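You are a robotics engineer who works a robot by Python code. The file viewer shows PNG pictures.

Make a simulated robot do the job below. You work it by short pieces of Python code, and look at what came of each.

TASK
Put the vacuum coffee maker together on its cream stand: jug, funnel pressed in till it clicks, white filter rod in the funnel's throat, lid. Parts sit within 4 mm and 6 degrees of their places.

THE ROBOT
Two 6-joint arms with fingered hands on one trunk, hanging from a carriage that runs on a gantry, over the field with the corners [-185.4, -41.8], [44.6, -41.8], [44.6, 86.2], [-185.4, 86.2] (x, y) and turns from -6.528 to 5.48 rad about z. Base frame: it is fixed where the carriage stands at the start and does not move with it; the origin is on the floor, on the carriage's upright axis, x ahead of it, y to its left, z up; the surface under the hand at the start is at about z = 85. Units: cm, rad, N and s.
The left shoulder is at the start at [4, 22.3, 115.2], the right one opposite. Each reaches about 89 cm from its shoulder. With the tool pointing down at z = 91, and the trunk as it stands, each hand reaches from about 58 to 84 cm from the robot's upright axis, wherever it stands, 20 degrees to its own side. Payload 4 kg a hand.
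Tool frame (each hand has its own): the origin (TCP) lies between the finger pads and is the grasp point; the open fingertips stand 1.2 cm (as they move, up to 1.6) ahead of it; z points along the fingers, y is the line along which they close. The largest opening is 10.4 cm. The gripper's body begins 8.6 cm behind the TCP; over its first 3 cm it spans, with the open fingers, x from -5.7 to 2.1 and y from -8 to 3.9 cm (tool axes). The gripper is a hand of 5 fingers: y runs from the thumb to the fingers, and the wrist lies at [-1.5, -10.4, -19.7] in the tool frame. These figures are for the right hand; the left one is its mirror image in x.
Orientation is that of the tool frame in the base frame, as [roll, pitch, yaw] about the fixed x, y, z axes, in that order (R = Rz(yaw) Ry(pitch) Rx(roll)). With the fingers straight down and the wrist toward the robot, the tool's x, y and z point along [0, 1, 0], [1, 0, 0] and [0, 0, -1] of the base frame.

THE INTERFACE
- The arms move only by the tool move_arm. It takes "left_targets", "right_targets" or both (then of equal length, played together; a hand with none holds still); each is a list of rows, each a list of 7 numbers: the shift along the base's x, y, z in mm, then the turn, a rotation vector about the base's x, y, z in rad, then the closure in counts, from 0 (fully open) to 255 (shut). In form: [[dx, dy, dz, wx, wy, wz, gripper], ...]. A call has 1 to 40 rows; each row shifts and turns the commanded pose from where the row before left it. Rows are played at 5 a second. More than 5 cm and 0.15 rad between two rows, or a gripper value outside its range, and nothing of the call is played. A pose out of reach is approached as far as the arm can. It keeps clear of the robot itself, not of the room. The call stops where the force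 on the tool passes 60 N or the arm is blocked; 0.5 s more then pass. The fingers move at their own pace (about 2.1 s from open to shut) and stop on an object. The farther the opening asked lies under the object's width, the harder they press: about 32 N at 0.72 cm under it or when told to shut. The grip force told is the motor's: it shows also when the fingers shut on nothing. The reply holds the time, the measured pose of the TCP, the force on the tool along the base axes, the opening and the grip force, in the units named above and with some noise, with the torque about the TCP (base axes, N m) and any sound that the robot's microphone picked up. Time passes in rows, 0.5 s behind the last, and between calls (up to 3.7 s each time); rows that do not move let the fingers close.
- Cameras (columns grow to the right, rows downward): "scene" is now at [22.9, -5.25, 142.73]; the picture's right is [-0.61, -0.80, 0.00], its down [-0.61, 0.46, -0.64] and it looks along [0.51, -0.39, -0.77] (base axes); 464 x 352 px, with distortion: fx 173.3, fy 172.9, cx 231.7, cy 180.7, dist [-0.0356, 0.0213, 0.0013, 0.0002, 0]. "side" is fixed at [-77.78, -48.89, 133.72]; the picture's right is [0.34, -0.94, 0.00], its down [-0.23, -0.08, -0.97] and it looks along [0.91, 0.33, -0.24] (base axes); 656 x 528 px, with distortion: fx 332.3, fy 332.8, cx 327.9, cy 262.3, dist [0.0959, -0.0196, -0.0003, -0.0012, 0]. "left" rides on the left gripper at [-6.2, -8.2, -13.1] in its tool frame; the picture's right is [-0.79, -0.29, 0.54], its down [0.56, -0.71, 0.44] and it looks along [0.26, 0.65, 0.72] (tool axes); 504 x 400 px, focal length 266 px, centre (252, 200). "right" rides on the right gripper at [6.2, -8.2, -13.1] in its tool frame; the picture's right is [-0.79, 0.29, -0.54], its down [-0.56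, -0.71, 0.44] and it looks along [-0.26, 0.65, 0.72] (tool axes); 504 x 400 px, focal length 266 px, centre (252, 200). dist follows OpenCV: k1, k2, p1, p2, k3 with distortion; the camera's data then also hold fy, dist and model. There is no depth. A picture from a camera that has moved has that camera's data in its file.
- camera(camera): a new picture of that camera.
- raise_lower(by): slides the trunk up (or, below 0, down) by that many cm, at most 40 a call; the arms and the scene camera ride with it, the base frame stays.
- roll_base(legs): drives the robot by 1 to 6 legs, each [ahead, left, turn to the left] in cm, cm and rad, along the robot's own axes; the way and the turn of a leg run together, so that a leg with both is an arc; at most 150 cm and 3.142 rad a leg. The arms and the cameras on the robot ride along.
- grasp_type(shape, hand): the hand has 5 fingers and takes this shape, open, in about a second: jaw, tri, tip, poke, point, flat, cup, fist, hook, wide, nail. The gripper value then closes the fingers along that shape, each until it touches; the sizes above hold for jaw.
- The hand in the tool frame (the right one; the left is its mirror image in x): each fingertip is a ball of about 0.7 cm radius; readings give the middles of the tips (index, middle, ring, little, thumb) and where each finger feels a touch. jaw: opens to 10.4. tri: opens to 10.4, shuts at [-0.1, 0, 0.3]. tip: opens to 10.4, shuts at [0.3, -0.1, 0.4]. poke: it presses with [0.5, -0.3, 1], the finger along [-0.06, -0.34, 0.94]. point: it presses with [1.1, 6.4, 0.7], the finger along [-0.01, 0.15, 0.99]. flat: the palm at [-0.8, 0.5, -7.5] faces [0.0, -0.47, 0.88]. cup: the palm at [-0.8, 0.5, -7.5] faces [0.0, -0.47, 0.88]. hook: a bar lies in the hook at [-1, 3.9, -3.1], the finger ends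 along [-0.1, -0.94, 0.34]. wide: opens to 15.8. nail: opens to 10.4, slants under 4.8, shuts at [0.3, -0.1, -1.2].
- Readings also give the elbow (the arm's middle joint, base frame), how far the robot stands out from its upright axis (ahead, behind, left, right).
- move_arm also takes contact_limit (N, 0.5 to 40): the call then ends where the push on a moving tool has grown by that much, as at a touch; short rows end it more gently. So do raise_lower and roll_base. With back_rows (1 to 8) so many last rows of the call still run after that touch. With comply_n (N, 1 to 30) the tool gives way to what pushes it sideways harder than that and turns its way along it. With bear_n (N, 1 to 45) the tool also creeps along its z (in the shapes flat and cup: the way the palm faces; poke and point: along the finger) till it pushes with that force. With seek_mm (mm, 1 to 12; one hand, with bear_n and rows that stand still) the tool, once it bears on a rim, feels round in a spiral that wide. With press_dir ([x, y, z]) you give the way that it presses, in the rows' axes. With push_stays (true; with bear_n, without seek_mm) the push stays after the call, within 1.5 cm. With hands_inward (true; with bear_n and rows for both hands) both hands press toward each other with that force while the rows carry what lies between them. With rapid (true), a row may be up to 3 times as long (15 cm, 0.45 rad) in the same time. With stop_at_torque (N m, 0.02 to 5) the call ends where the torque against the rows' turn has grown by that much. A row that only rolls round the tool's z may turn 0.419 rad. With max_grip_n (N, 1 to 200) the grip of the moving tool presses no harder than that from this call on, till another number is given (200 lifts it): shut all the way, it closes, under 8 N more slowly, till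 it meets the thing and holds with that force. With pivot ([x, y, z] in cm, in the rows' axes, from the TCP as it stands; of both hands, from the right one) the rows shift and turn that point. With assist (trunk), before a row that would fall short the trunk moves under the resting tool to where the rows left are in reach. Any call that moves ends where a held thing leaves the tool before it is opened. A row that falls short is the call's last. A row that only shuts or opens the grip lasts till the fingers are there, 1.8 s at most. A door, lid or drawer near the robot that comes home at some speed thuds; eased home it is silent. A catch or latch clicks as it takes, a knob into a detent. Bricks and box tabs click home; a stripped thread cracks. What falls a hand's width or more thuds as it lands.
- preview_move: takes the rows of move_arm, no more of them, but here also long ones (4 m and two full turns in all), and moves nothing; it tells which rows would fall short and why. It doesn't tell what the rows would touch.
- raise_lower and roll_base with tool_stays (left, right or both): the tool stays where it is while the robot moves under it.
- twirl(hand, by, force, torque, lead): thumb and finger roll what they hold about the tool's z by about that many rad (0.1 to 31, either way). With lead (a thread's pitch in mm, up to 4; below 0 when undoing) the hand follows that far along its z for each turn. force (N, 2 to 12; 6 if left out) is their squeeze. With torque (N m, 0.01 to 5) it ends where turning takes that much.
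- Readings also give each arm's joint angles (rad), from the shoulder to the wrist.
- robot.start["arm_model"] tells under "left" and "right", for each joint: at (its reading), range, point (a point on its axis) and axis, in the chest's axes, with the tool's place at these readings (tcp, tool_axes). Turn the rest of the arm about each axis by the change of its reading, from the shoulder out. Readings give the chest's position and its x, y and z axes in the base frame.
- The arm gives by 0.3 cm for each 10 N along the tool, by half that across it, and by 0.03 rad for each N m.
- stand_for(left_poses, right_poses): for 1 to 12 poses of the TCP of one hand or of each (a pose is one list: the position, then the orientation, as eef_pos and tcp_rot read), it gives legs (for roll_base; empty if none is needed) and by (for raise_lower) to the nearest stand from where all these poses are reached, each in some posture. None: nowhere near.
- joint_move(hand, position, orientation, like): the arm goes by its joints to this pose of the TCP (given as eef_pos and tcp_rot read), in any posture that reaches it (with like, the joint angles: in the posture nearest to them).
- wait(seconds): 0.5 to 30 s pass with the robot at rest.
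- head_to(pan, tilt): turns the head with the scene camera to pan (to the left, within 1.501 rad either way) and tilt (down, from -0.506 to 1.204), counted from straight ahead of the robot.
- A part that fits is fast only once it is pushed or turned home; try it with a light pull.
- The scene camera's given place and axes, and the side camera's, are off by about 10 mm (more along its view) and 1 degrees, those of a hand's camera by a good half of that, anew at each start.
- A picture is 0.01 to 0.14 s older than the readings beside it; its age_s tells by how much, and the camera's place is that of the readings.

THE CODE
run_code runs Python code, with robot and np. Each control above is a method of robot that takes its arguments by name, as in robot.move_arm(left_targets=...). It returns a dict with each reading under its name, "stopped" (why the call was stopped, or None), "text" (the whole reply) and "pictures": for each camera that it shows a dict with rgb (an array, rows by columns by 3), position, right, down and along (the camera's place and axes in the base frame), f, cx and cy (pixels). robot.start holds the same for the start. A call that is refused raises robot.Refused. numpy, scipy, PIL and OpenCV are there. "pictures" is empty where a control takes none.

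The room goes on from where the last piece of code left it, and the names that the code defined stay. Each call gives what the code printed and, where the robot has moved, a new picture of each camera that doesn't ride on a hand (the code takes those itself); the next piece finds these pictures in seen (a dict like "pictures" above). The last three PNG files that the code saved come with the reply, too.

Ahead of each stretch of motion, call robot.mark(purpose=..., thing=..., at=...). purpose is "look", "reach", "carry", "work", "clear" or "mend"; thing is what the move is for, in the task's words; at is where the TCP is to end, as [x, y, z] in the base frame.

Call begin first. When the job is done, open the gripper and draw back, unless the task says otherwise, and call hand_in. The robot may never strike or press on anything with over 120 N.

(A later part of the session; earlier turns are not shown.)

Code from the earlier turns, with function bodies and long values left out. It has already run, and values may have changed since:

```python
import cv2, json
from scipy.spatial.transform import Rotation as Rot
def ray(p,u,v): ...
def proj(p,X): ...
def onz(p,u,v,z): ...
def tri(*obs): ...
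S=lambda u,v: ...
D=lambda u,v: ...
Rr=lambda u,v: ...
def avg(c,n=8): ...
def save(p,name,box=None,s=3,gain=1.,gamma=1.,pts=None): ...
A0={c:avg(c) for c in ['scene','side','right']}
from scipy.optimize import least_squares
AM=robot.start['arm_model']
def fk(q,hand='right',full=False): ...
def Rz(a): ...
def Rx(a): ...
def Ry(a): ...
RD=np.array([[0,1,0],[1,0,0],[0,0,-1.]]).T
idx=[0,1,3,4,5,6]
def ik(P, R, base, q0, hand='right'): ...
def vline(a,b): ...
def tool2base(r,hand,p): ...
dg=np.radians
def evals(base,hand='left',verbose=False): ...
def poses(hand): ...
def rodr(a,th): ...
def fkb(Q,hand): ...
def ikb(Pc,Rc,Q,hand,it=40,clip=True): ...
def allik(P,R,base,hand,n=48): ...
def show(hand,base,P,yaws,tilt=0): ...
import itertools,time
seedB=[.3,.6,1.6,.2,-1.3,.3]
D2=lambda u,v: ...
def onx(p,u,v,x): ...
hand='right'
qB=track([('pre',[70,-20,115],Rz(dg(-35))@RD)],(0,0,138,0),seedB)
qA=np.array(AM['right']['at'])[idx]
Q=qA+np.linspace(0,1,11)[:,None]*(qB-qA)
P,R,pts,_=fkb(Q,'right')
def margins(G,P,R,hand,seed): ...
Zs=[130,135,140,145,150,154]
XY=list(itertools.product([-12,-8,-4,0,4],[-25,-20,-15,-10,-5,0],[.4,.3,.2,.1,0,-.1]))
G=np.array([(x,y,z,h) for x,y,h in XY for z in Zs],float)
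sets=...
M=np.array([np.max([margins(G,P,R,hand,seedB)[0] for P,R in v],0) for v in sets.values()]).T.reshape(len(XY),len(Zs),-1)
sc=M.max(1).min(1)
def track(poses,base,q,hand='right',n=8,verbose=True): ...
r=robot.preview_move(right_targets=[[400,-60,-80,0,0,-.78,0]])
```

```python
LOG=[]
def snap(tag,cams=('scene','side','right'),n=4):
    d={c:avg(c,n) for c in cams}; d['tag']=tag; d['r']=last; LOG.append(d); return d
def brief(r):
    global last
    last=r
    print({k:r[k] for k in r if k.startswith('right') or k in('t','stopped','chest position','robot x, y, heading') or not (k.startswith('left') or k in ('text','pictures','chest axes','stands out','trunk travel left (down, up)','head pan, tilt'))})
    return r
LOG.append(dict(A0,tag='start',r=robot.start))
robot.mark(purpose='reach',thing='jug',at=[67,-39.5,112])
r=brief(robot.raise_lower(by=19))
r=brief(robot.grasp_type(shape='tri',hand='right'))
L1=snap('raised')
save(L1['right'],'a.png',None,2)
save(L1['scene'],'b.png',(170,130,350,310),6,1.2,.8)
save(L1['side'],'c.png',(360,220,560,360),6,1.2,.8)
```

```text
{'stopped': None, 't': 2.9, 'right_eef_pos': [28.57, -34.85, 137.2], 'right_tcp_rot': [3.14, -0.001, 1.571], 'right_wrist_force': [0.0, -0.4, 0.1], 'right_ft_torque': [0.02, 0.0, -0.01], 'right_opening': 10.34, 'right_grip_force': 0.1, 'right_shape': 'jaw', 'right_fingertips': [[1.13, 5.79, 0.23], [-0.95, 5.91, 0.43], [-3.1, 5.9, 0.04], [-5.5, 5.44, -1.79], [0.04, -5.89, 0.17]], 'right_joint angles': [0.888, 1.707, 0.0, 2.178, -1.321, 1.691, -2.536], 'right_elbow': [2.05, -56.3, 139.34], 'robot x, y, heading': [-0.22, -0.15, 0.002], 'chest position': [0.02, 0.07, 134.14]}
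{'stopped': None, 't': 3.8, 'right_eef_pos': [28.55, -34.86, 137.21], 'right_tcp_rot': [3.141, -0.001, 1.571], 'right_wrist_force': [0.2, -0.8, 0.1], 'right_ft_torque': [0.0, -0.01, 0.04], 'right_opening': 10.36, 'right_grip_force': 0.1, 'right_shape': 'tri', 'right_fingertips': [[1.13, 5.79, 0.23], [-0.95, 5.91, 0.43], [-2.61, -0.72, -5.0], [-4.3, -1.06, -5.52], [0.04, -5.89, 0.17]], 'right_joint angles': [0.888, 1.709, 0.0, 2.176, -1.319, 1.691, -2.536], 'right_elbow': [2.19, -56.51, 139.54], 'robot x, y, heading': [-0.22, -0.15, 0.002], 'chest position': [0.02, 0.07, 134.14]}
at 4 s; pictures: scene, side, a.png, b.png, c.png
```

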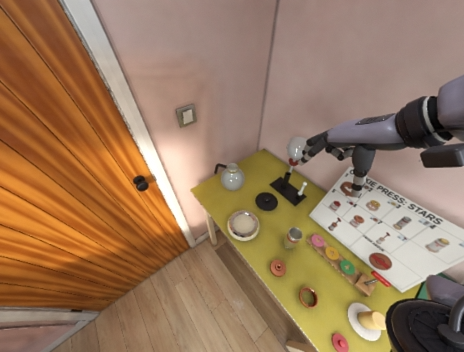

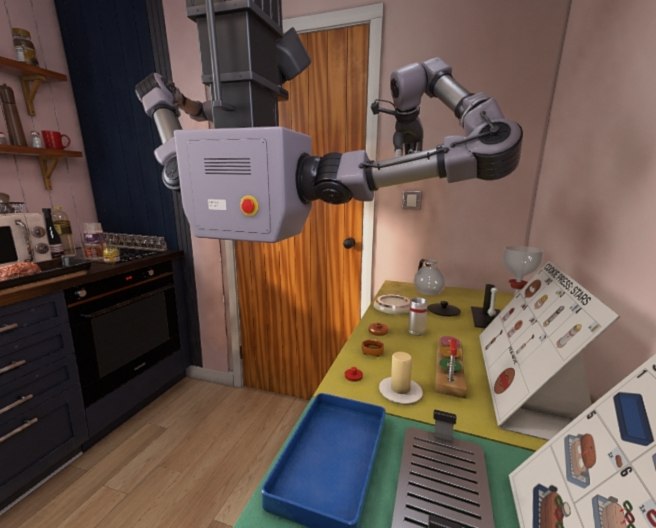

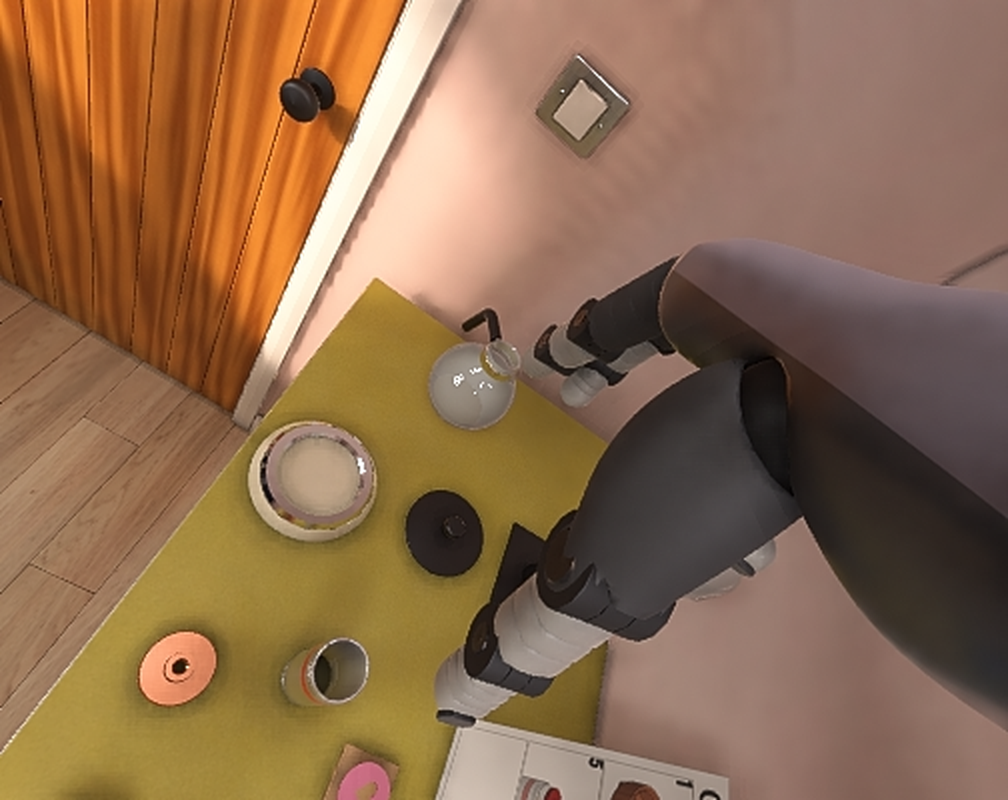

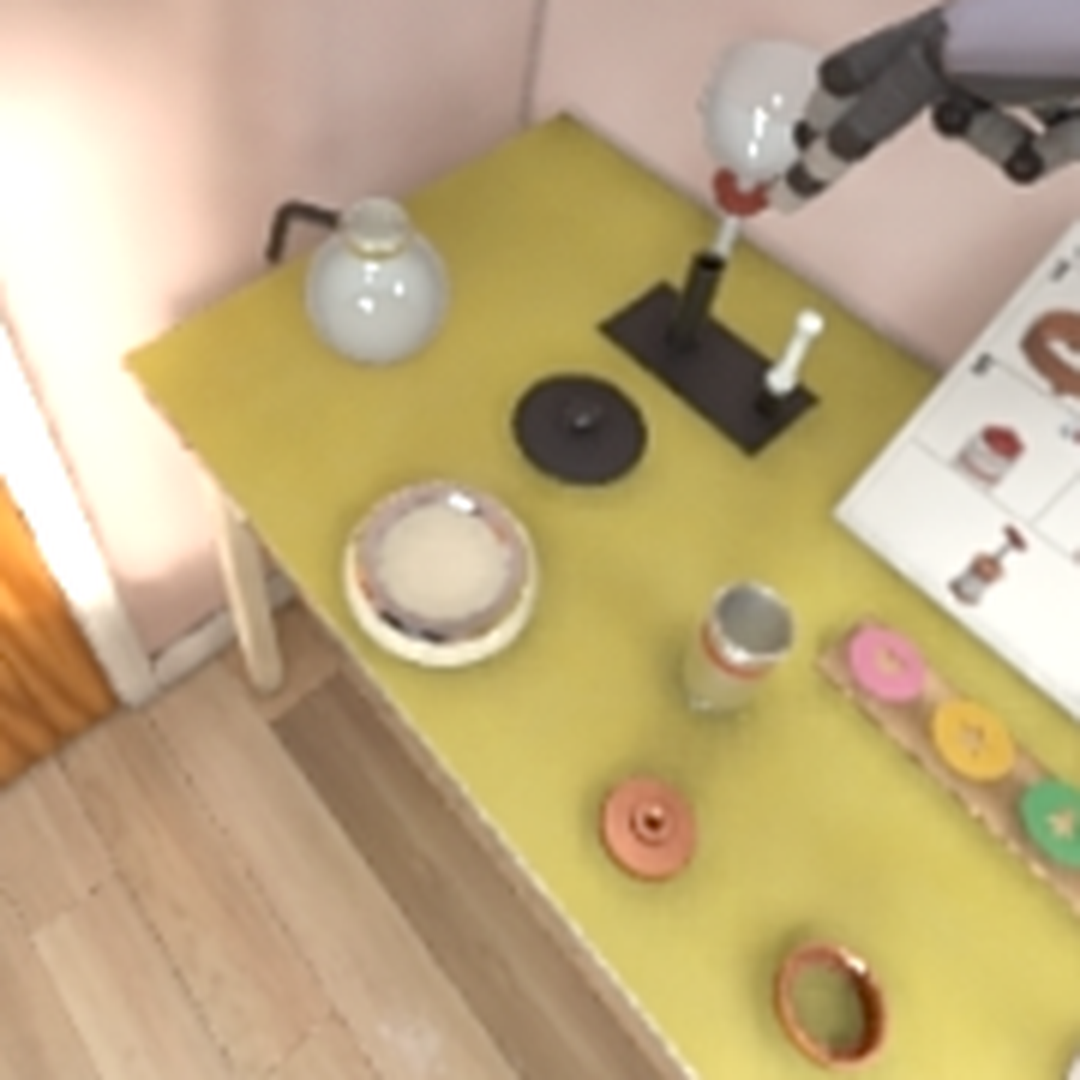

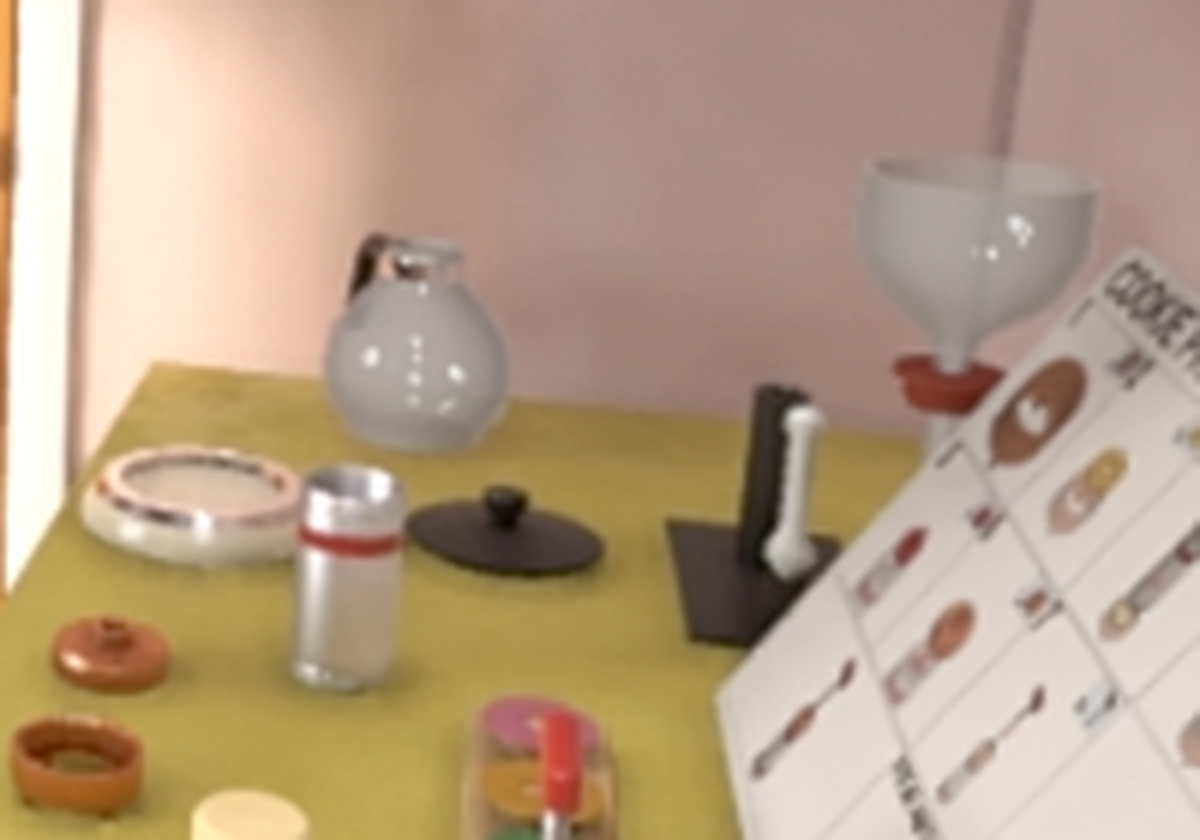

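```python
def eul(R): return Rot.from_matrix(R).as_euler('xyz').tolist()
Rj=Rz(dg(-50))@RD
q=track([('pre',[67,-39.5,112],Rj),('jug',[72.8,-43.7,96.5],Rj)],(0,0,134,0),seedB)
q=track([('pre',[67,-39.5,112],Rj)],(0,0,134,0),seedB)
like=[q[0],q[1],0,q[2],q[3],q[4],q[5]]
r=brief(robot.joint_move(hand='right',position=[67,-39.5,112],orientation=eul(Rj),like=[float(v) for v in like]))
L2=snap('prejug')
save(L2['right'],'a.png',None,2)
save(L2['scene'],'b.png',(170,130,350,310),6,1.2,.8)
```

```text
pre [ 0.92  0.1   1.21 -0.39 -1.65  0.68] err 0.00 marg 0.36 elbow [ 33. -26. 116.] wrist [ 59. -32. 132.]
   jug [ 1.07  0.14  0.37 -0.44 -1.    0.92] err 0.00 marg 0.33 elbow [ 35. -27. 120.] wrist [ 65. -37. 116.]
   pre [ 0.92  0.1   1.21 -0.39 -1.65  0.68] err 0.00 marg 0.36 elbow [ 33. -26. 116.] wrist [ 59. -32. 132.]
{'stopped': None, 't': 9.9, 'right_eef_pos': [66.98, -39.55, 111.97], 'right_tcp_rot': [-3.141, 0.003, 0.702], 'right_wrist_force': [-0.4, 0.3, -0.5], 'right_ft_torque': [0.0, 0.01, -0.01], 'right_opening': 10.38, 'right_grip_force': 0.1, 'right_shape': 'tri', 'right_fingertips': [[1.13, 5.79, 0.23], [-0.95, 5.91, 0.43], [-2.65, -0.68, -5.5], [-4.17, -1.0, -6.22], [0.01, -5.98, 0.19]], 'right_joint angles': [0.915, 0.096, 0.0, 1.208, -0.394, -1.646, 0.679], 'right_elbow': [32.98, -25.37, 115.51], 'robot x, y, heading': [-0.22, -0.15, 0.002], 'chest position': [0.02, 0.07, 134.18]}
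at 10 s; pictures: scene, side, a.png, b.png
```

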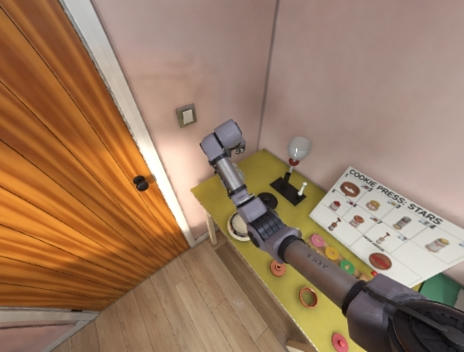

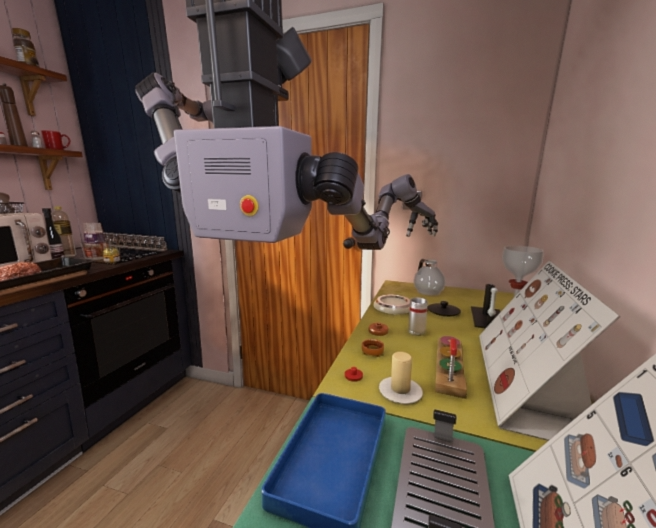

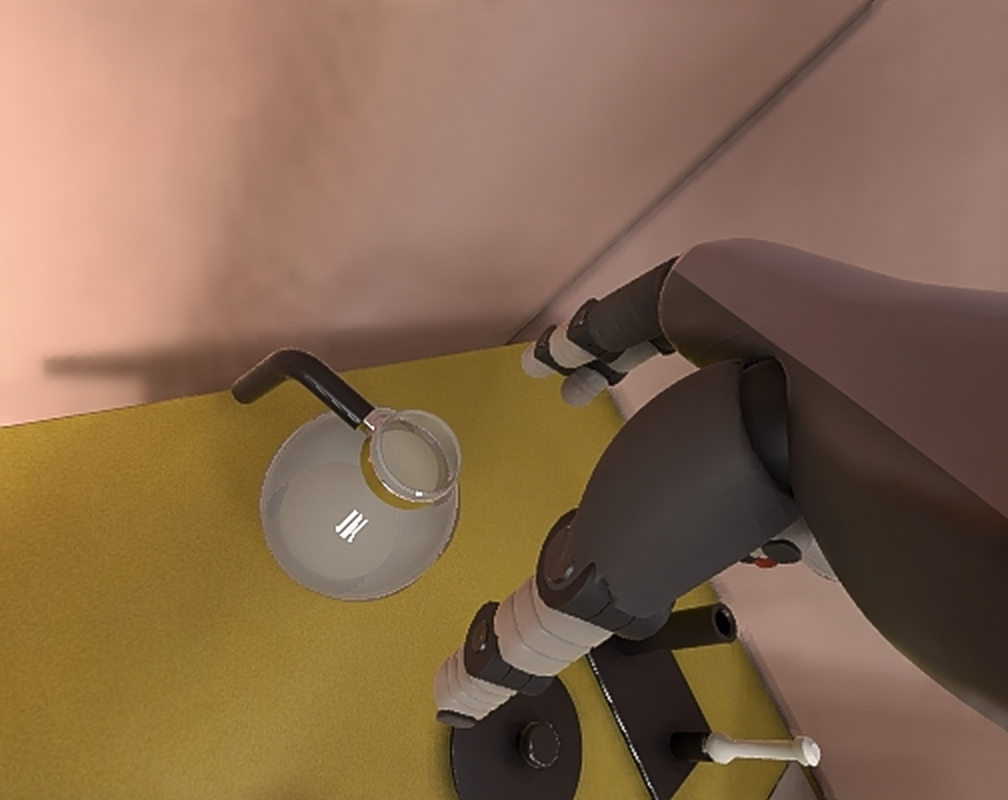

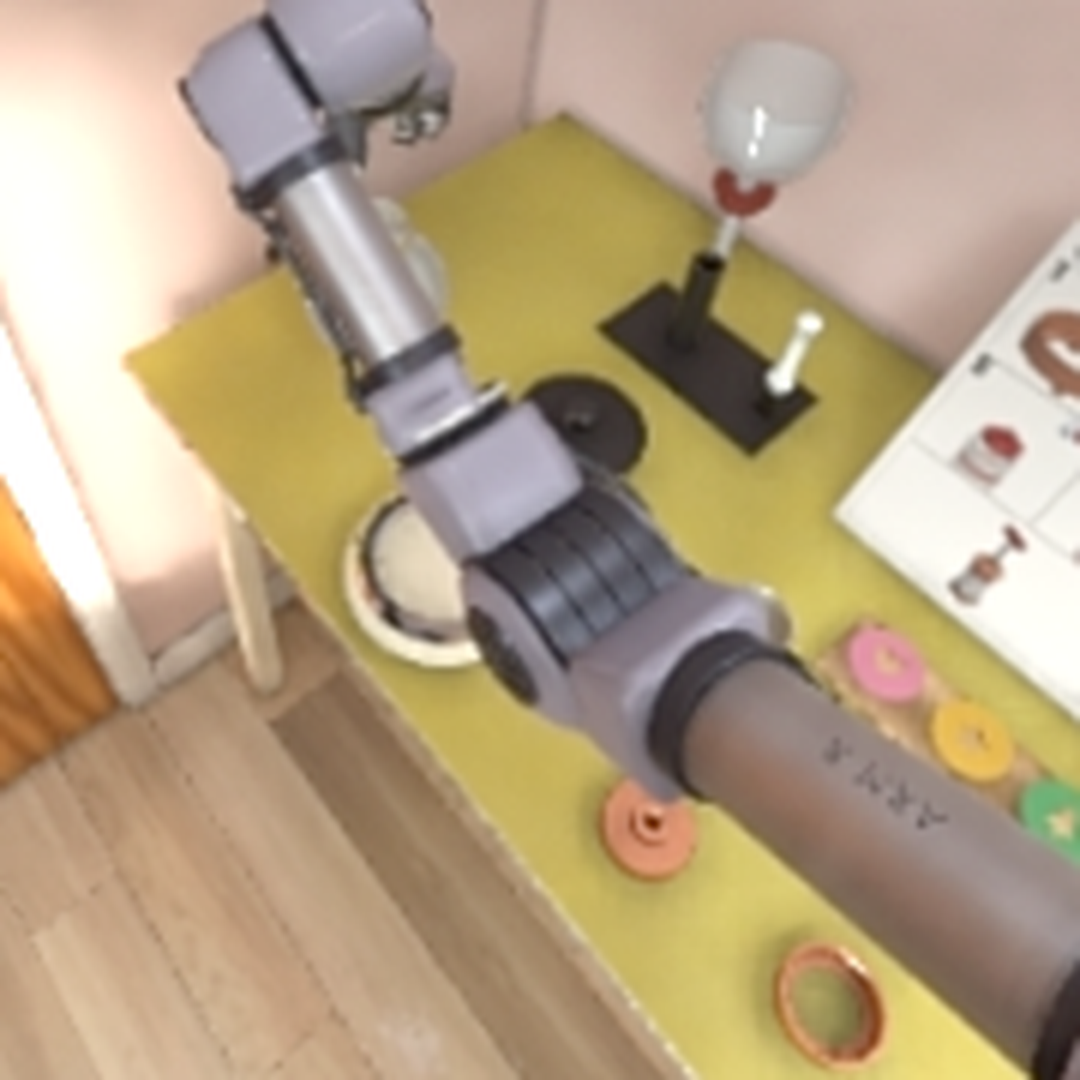

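```python
save(L2['right'],'a.png',(110,160,310,310),6,1.1,.8)
save(L2['right'],'b.png',(205,260,425,400),5,1.2,.6)
save(L1['right'],'c.png',(110,130,290,300),6,1.1,.8)
```

```text
at 10 s; pictures: a.png, b.png, c.png
```

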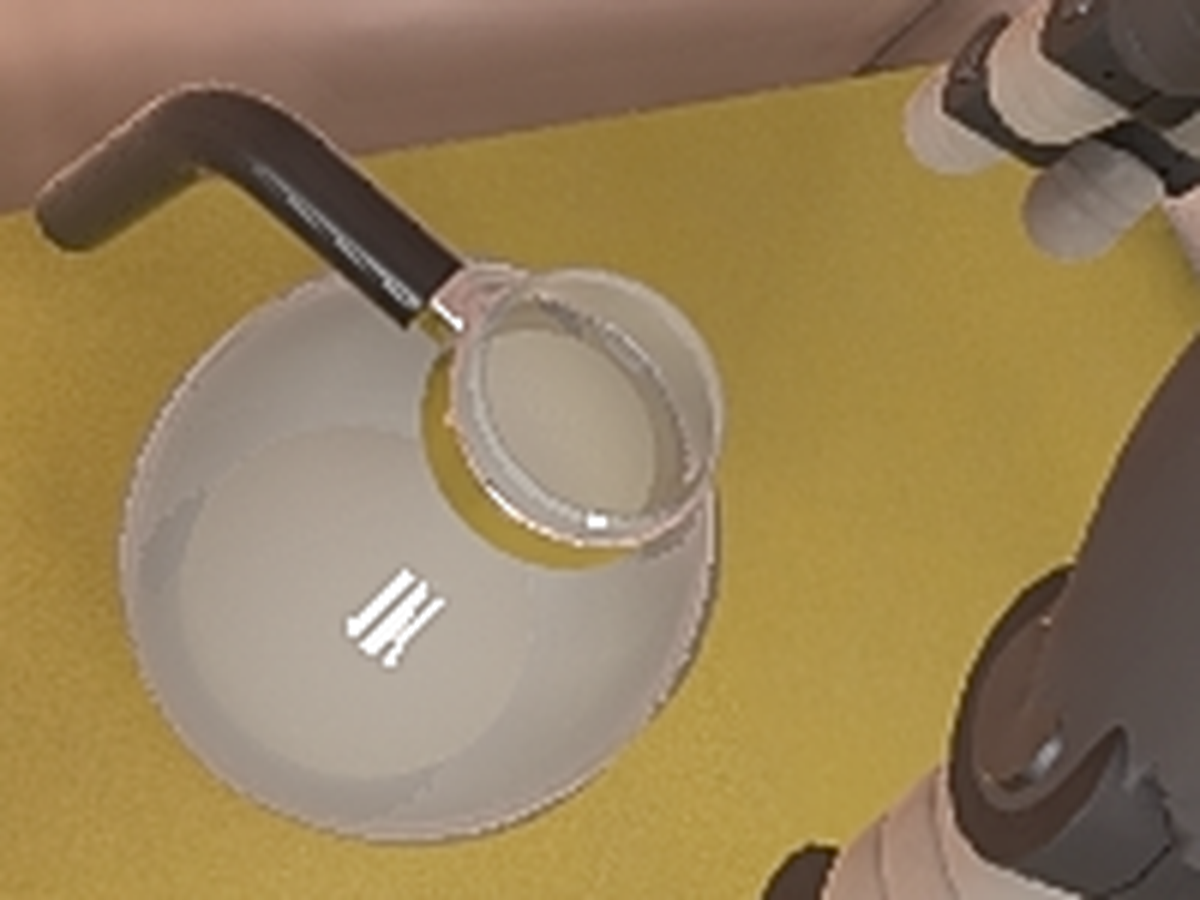

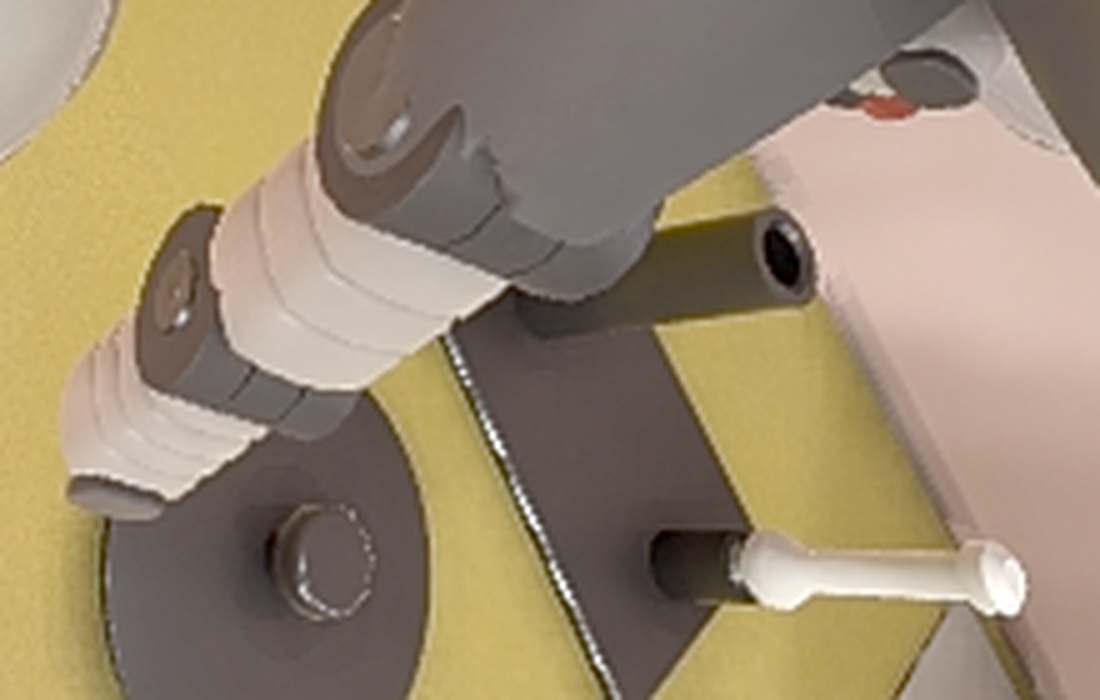

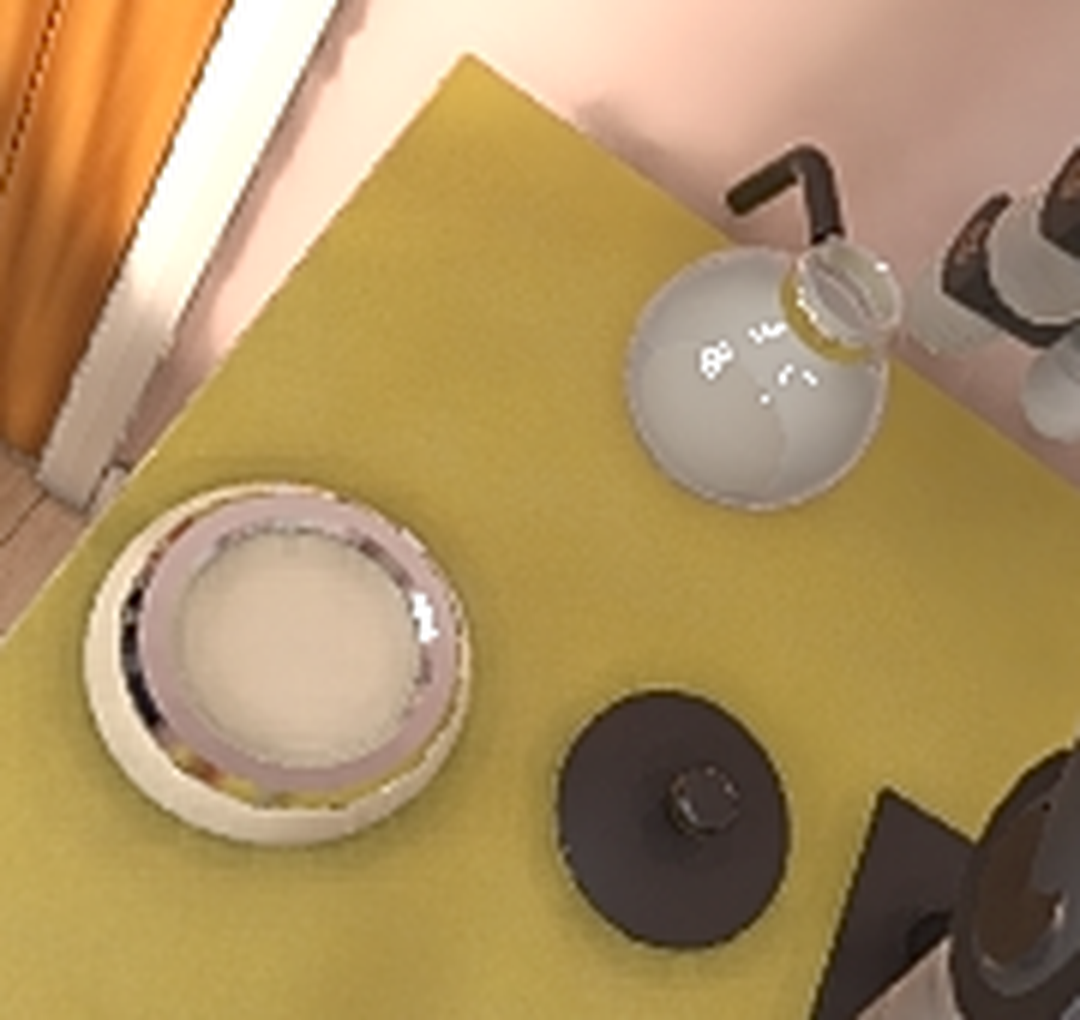

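```python
save(A0['right'],'a.png',(135,90,315,280),6,1.1,.8)
save(A0['right'],'b.png',(60,270,370,400),4,1.1,.8)
save(L1['right'],'c.png',(60,270,370,400),4,1.1,.8)
```

```text
at 10 s; pictures: a.png, b.png, c.png
```

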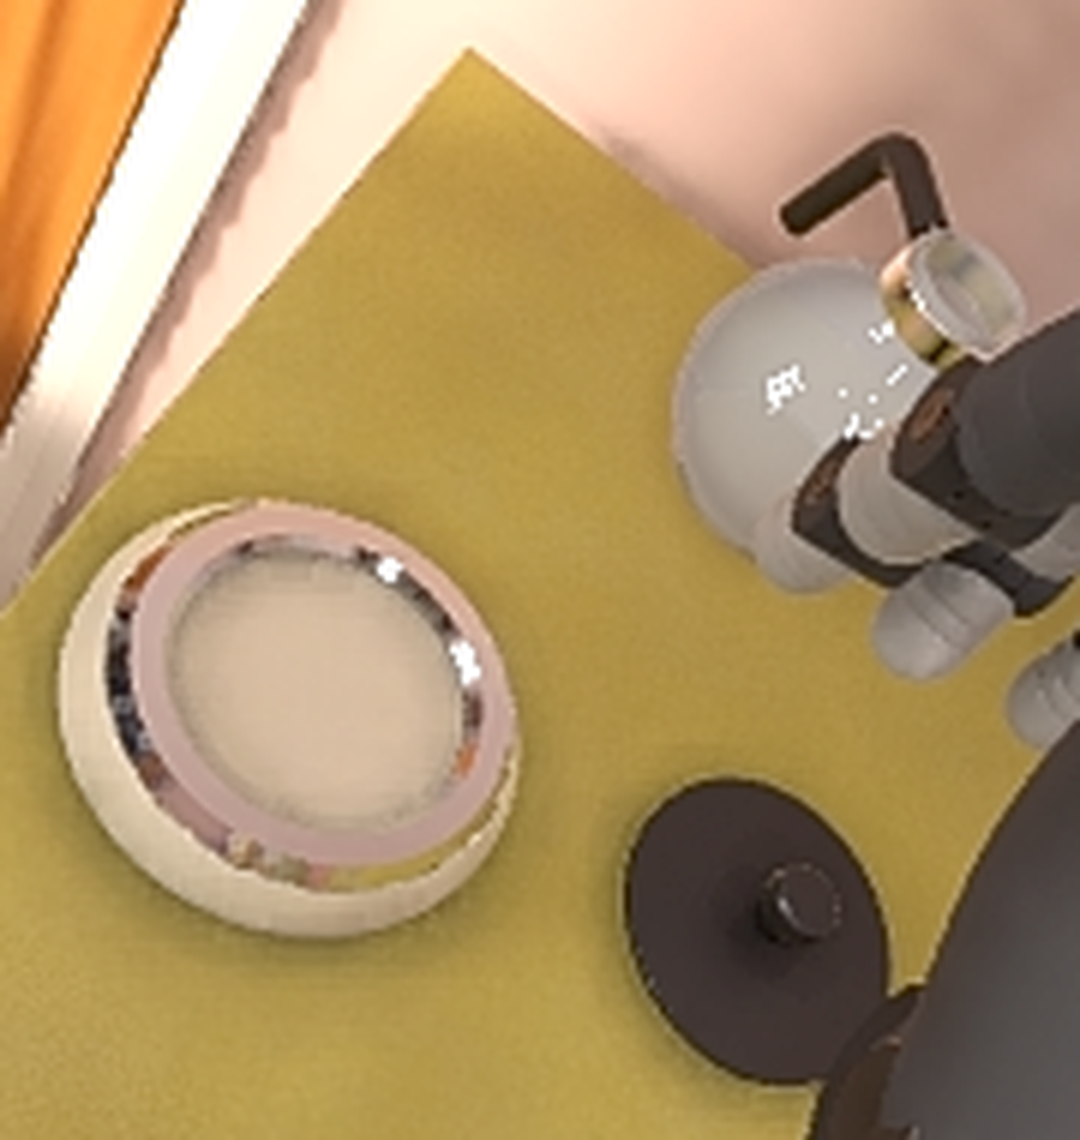

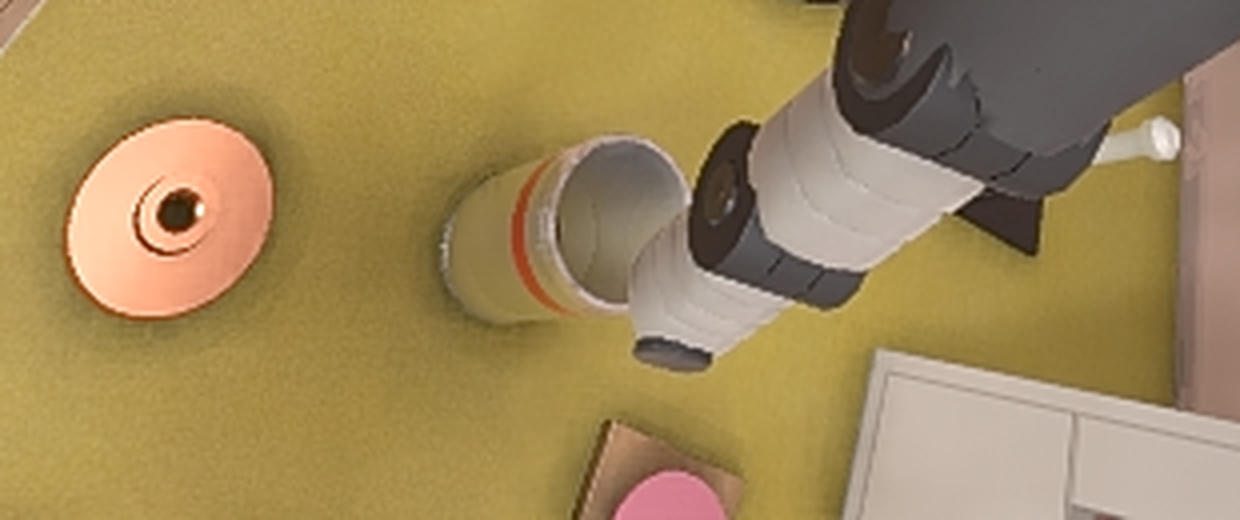

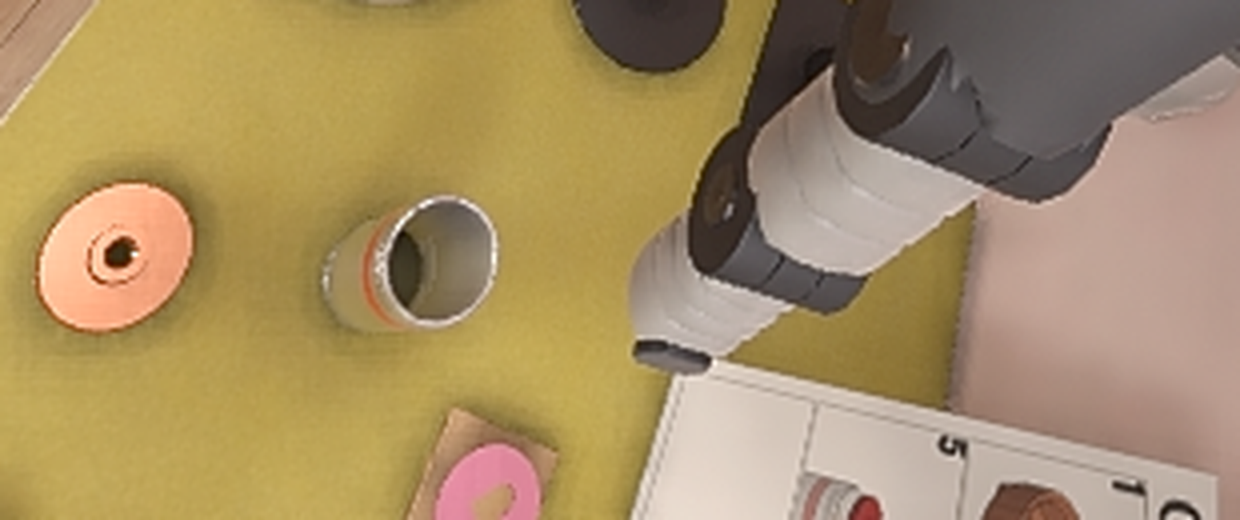

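```python
V={'r0':(A0['right'],'right'),'r1':(L1['right'],'right'),'r2':(L2['right'],'right'),'s0':(A0['scene'],'scene'),'s1':(L1['scene'],'scene'),'d':(L1['side'],'side')}
CAL={'right':np.zeros(6),'scene':np.zeros(6),'side':np.zeros(6)}
def cor(p,cam,cal=None):
    c=(cal or CAL)[cam]; M=np.array([p['right'],p['down'],p['along']],float).T
    U,_,Vt=np.linalg.svd(M);M=U@Vt
    M2=M@Rot.from_rotvec(c[3:]).as_matrix(); q=dict(p)
    q['position']=np.array(p['position'])+M@c[:3]; q['right'],q['down'],q['along']=M2.T
    return q
def C(view,x0,y0,s): return lambda *a:(view,np.array(a,float).reshape(-1,2)/s+[x0-.5,y0-.5])
r0a=C('r0',135,90,6);r0b=C('r0',60,270,4);r1a=C('r1',110,130,6);r1b=C('r1',60,270,4);r2a=C('r2',110,160,6);r2b=C('r2',205,260,5)
s0a=C('s0',170,80,5);s0b=C('s0',265,90,10);s1a=C('s1',170,130,6);da=C('d',360,220,6)
r0f=C('r0',0,0,2);r1f=C('r1',0,0,2);r2f=C('r2',0,0,2);df=C('d',0,0,2)
PTS={'corner':[r0a(470,47),r1a(470,52),s0a(70,432),s1a(124,360),da(155,363)],
'knob':[r0a(806,900),r1a(707,797),r2b(335,561),da(506,494),s1a(582,413)],
'rodtop':[r0b(1163,139),r2b(1000,580),s1a(811,321),da(806,413),s0a(749,372)],
'hend':[r0a(793,217),r1a(738,202),r2a(65,218),s0a(213,332),s1a(272,258)],
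'red':[r0b(179,211),r1b(120,252),s0a(604,855),s1a(653,822),da(113,623)],
'tube':[r2b(785,257),s1a(710,261),s0b(337,545),da(782,390)],
'rk1':[r1a(885,787),s1a(597,327),s0b(106,708),da(667,521)],
'rk2':[r0b(1035,254),s1a(819,399),s0b(545,831)],
'cardb':[r0b(877,349),s1a(834,515),s0a(773,570),da(716,698)],
'cardt':[r1b(1217,478),da(1138,243)],
'wood':[r0b(612,421),r1b(455,408)],
'barrel':[r1b(438,261),s1a(753,621),da(353,484)],
'gasket':[s0b(399,418),s1a(744,188),da(950,372)],
'farcorner':[s0a(490,226),s1a(566,112)],
'doorknob':[r1f(300,100),C('d',0,0,1)(348,244),C('s1',0,0,1)(139.5,182.5)],
}
del PTS['doorknob']
CIR={'lid':([52,-50,85.5,5.6],[r0a(740,778,660,802,623,900,660,1010,760,1083,889,980,860,862),r1a(668,690,590,722,557,820,600,915,680,948,760,912,790,825,750,725),r2b(103,580,120,690,430,570,415,690,400,450,365,395),s1a(513,425,578,374,647,435,585,485),da(408,527,604,549)]),
'ringout':([49,-31.7,87.3,6],[r0a(131,650,170,550,270,504,420,550,508,670,490,790,360,866,200,800),r1a(140,635,190,525,290,492,400,535,457,645,420,745,310,793,190,745)]),
'mouth':([73,-44,98,2.5],[r2a(575,267,670,305,724,410,700,500,625,538,520,500,464,390,490,305),r1a(845,240,903,300,870,345,803,285),r0a(950,232,1026,312,985,355,912,275),s1a(375,198,408,222,343,218),da(463,252,385,250)])}
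SPH={'ball':([72.7,-43.6,90,6],[r2a(120,560,160,400,280,285,180,735,400,842,600,770,715,560),r1a(627,385,665,285,760,247,660,470,760,512,850,470,888,385),r0a(672,420,715,305,820,258,705,520),s1a(306,290,449,292,378,364),s0a(245,365,384,365,315,435),da(326,370,508,374)])}
TIP=[(r2a(955,123),[1.13,5.79,.23],1.2),(r2a(1071,212),[-.95,5.91,.43],1.2),(r2b(135,430),[.01,-5.98,.19],4)]
VL={'wall':([92,-82],[r2f(510,343,872,5),s0a(457,215,485,10),s1a(527,120,541,5),da(1000,150,1018,5),df(1140,5)])}
HL={'edgex':([84,0],[r2a(0,217,500,133,900,69),r1a(700,222,1070,480),r0a(750,270),s0a(200,371,420,259),s1a(260,283,500,150),da(600,408,900,438)]),
    'edgey':([-22,np.pi/2],[r0a(0,612,250,312),r0b(3,48),r1a(0,640,270,300),r1b(2,122),s0a(635,1097,400,815),s1a(700,1078,450,775),da(5,590)])}
def rays(p,uv):
    K=np.array([[p['f'],0,p['cx']],[0,p.get('fy',p['f']),p['cy']],[0,0,1.]])
    n=cv2.undistortPoints(uv[:,None].astype(float),K,np.array(p.get('dist',np.zeros(5)),float))[:,0]
    r=n[:,:1]*p['right']+n[:,1:]*p['down']+p['along']; return r/np.linalg.norm(r,axis=1)[:,None]
TH=np.linspace(0,2*np.pi,181)
def circpts(c,th=TH): return np.c_[c[0]+c[3]*np.cos(th),c[1]+c[3]*np.sin(th),np.full(len(th),c[2])]
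def dpoly(poly,uv):
    a=poly[:-1];d=poly[1:]-a;w=uv[:,None]-a[None]
    t=np.clip((w*d).sum(2)/((d*d).sum(1)+1e-12),0,1);e=w-t[...,None]*d;n=np.linalg.norm(e,axis=2);k=n.argmin(1);i=np.arange(len(uv))
    return n[i,k]*np.sign(d[k,0]*w[i,k,1]-d[k,1]*w[i,k,0])
EST={}
def bundle(verbose=True):
    x0=[];sl={}
    def add(n,v): sl[n]=slice(len(x0),len(x0)+len(v));x0.extend(EST.get(n,v))
    for c in CAL: add(c,CAL[c])
    for v in V: add('v'+v,np.zeros(6))
    for n,o in PTS.items(): add(n,tri(*[(V[v][0],*uv[0]) for v,uv in o])[0])
    for Dd in (CIR,SPH,VL,HL):
        for n,(i,o) in Dd.items(): add(n,i)
    def f(x,det=False):
        cal={c:x[sl[c]] for c in CAL};cam={v:cor(cor(p,c,cal),c,{c:x[sl['v'+v]]}) for v,(p,c) in V.items()};R={}
        for c in CAL: R['p'+c]=cal[c]/(np.r_[[.4]*3,[.008]*3]*(1 if c=='right' else 1.8))
        for v in V: R['pv'+v]=x[sl['v'+v]]/np.r_[[.04]*3,[.001]*3]
        for n,o in PTS.items(): R[n]=np.concatenate([(proj(cam[v],x[sl[n]])-uv).ravel() for v,uv in o])/.5
        for n,(i,o) in CIR.items(): R[n]=np.concatenate([dpoly(proj(cam[v],circpts(x[sl[n]])),uv) for v,uv in o])/.5
        for n,(i,o) in SPH.items():
            c=x[sl[n]];rr=[]
            for v,uv in o:
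                w=c[:3]-cam[v]['position'];Ln=np.linalg.norm(w);rr.append((np.arccos(rays(cam[v],uv)@w/Ln)-np.arcsin(c[3]/Ln))*cam[v]['f'])
            R[n]=np.concatenate(rr)/.7
        def line(P,d,o):
            rr=[]
            for v,uv in o:
                nn=np.cross(d,P-cam[v]['position']);rr.append(rays(cam[v],uv)@nn/np.linalg.norm(nn)*cam[v]['f'])
            return np.concatenate(rr)/.6
        for n,(i,o) in VL.items(): R[n]=line(np.r_[x[sl[n]],100],np.array([0,0,1.]),o)
        for n,(i,o) in HL.items():
            dd,a=x[sl[n]];R[n]=line(np.array([dd*np.cos(a),dd*np.sin(a),x[sl['corner']][2]]),np.array([-np.sin(a),np.cos(a),0]),o)
        R['tip']=np.concatenate([(proj(cam[v],tool2base(VR[v],'right',t))-uv).ravel()/s for (v,uv),t,s in TIP])
        R['tab']=np.array([x[sl['corner']][2]-x[sl['farcorner']][2]])/.05
        return R if det else np.concatenate(list(R.values()))
    s=least_squares(f,np.array(x0,float),loss='soft_l1',x_scale='jac',max_nfev=40)
    cov=np.linalg.pinv(s.jac.T@s.jac);sd=np.sqrt(np.diag(cov));R=f(s.x,True)
    for n in sl:
        EST[n]=s.x[sl[n]]
        if n in CAL: CAL[n]=s.x[sl[n]]; print(n,s.x[sl[n]][:3],np.degrees(s.x[sl[n]][3:]),'sd',sd[sl[n]][:3])
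        elif verbose and n in R: print(n,s.x[sl[n]],'sd',sd[sl[n]],'rms %.1f max %.1f'%(np.sqrt(np.mean(R[n]**2)),np.abs(R[n]).max()))
    print('tip',R['tip'])
VR={'r2':L2['r']}
t0=time.time();bundle();print(time.time()-t0)
```

```text
right [-0.49  0.26 -0.67] [-0.42  0.14  0.18] sd [0.1  0.1  0.26]
scene [ 0.17  0.12 -1.7 ] [0.58 0.39 0.81] sd [0.36 0.45 0.39]
side [0.07 0.1  0.24] [ 0.25  0.51 -0.11] sd [0.5  0.51 0.51]
corner [ 84.55 -23.25  84.54] sd [0.35 0.25 0.33] rms 0.4 max 0.8
knob [ 51.49 -51.01  88.44] sd [0.13 0.14 0.23] rms 0.8 max 1.5
rodtop [ 42.36 -65.79  98.08] sd [0.13 0.13 0.2 ] rms 0.4 max 0.9
hend [ 81.83 -39.17  90.24] sd [0.2  0.22 0.37] rms 0.5 max 1.1
red [ 25.25 -30.99  87.28] sd [0.18 0.16 0.31] rms 0.2 max 0.4
tube [ 52.42 -65.78  96.61] sd [0.13 0.18 0.23] rms 0.3 max 0.7
rk1 [ 58.88 -60.96  85.1 ] sd [0.23 0.21 0.32] rms 0.2 max 0.4
rk2 [ 40.38 -71.2   84.83] sd [0.44 0.95 1.03] rms 0.1 max 0.3
cardb [ 32.13 -61.84  85.2 ] sd [0.18 0.2  0.3 ] rms 0.6 max 1.1
cardt [ 32.13 -76.87 111.14] sd [0.18 0.22 0.25] rms 0.0 max 0.0
wood [ 25.12 -49.75  85.64] sd [0.2  0.48 1.08] rms 0.1 max 0.2
barrel [ 29.14 -42.9   95.6 ] sd [0.17 0.16 0.29] rms 0.3 max 0.5
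gasket [ 56.22 -74.91  97.58] sd [0.27 0.24 0.29] rms 0.1 max 0.2
farcorner [ 84.71 -82.55  84.54] sd [0.46 0.54 0.33] rms 0.4 max 0.5
lid [ 51.36 -50.88  85.8    5.96] sd [0.12 0.14 0.22 0.04] rms 0.6 max 1.7
ringout [ 48.52 -32.42  88.43   6.32] sd [0.34 0.16 0.54 0.07] rms 0.5 max 0.9
mouth [ 72.33 -44.59  99.02   2.8 ] sd [0.09 0.18 0.24 0.03] rms 0.9 max 1.9
ball [ 72.47 -44.61  89.73   6.74] sd [0.12 0.19 0.27 0.06] rms 0.5 max 1.7
wall [ 90.46 -82.45] sd [0.28 0.4 ] rms 0.3 max 0.6
edgex [84.38  0.01] sd [0.44 0.01] rms 0.6 max 1.4
edgey [-22.94   1.57] sd [0.27 0.01] rms 0.6 max 1.4
tip [ 0.24 -0.16 -0.19 -0.06 -0.38  0.27]
50.568504333496094
at 10 s; pictures: none, as the robot has not moved
```

```python
from scipy.interpolate import PchipInterpolator
def cam(d,c='right'): return cor(d[c],c)
def fitring(p,uv,c):
    s=least_squares(lambda x:dpoly(proj(p,circpts([c[0],c[1],x[0],x[1]])),uv),[c[2],c[3]]);return s.x
p2=cam(L2)
print('band bottom',fitring(p2,r2a(420,410,440,480,470,522,560,570,610,565)[1],[72.38,-44.6,96,2.9]),'band top',fitring(p2,r2a(447,400,465,470,500,510,580,546,630,547)[1],[72.38,-44.6,97,2.9]))
def pose(r=None):
    r=r or last
    return np.array(r['right_eef_pos'],float),Rot.from_euler('xyz',r['right_tcp_rot']).as_matrix()
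def mkrows(wps,g,step=3.,astep=.11,ease=True,start=None):
    # wps: list of (P,R); g: closure, number or (from,to)
    P0_,R0_=start or pose()
    Ps=[P0_]+[np.array(w[0],float) for w in wps];Ws=[np.zeros(3)]+[Rot.from_matrix(w[1]@R0_.T).as_rotvec() for w in wps]
    X=np.c_[Ps,Ws];d=np.diff(X,axis=0)
    u=np.r_[0,np.cumsum(np.maximum(np.maximum(np.linalg.norm(d[:,:3],axis=1)/step,np.linalg.norm(d[:,3:],axis=1)/astep),1e-3))]
    f=PchipInterpolator(u,X)
    n=max(1,int(np.ceil(u[-1]*(1.3 if ease else 1))))
    while True:
        s=np.linspace(0,1,n+1)
        if ease: s=.45*s+.55*(1-np.cos(np.pi*s))/2
        Y=f(s*u[-1]);Rs=Rot.from_rotvec(Y[:,3:]);dw=(Rs[1:]*Rs[:-1].inv()).as_rotvec();dp=np.diff(Y[:,:3],axis=0)
        if np.linalg.norm(dp,axis=1).max()<4.9 and np.linalg.norm(dw,axis=1).max()<.147: break
        n+=1
    gs=np.linspace(g[0],g[1],n+1)[1:] if isinstance(g,tuple) else np.full(n,g)
    return [[*map(float,dp[i]*10),*map(float,dw[i]),float(round(gs[i]))] for i in range(n)]
def go(wps,g,step=3.,astep=.11,hold=0,ease=True,start=None,**kw):
    rows=mkrows(wps,g,step,astep,ease,start);rows+=[[0,0,0,0,0,0,rows[-1][6]]]*hold
    t=robot.preview_move(right_targets=rows)['text']
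    if 'short' in t and 'would fall short' in t: print('PREVIEW',t);return None
    return brief(robot.move_arm(right_targets=rows,**kw))
JUG=np.array([72.38,-44.6])
rows=mkrows([([72.0,-44.3,104],Rj),([*JUG,97.6],Rj)],(0,30),2.2)
print(len(rows),robot.preview_move(right_targets=rows)['text'])
robot.mark(purpose='reach',thing='jug',at=[72.4,-44.6,97.6])
r=go([([72.0,-44.3,104],Rj),([*JUG,97.6],Rj)],(0,30),2.2)
L3=snap('atjug')
save(cam(L3),'a.png',None,2,pts=np.r_[circpts([*JUG,99.02,2.8])[::4]])
save(cam(L3,'side'),'b.png',(380,200,500,320),8,1.2,.8)
```

```text
band bottom [97.5   3.01] band top [98.39  2.87]
11 every row is in reach
right fingertips at the last pose, as now bent (base frame): [[76.9, -48.3, 97.3], [75.4, -49.7, 97.2], [69.9, -45.7, 103.1], [68.5, -46.5, 103.8], [68.6, -39.9, 97.4]]
{'stopped': None, 't': 12.6, 'right_eef_pos': [72.38, -44.41, 97.67], 'right_tcp_rot': [3.14, -0.004, 0.694], 'right_wrist_force': [-0.8, 0.0, 0.1], 'right_ft_torque': [0.02, -0.03, 0.01], 'right_opening': 9.32, 'right_grip_force': 0.1, 'right_shape': 'tri', 'right_fingertips': [[1.01, 5.3, 0.4], [-1.06, 5.27, 0.4], [-2.63, -0.71, -5.58], [-4.17, -1.0, -6.22], [-0.01, -5.46, 0.34]], 'right_joint angles': [1.028, 0.152, 0.0, 0.48, -0.405, -1.059, 0.885], 'right_elbow': [34.8, -27.77, 119.23], "right joints allow a turn about the tool's z of": [0.175, -1.047], 'robot x, y, heading': [-0.22, -0.15, 0.002], 'chest position': [0.02, 0.07, 134.18]}
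at 13 s; pictures: scene, side, a.png, b.png
```

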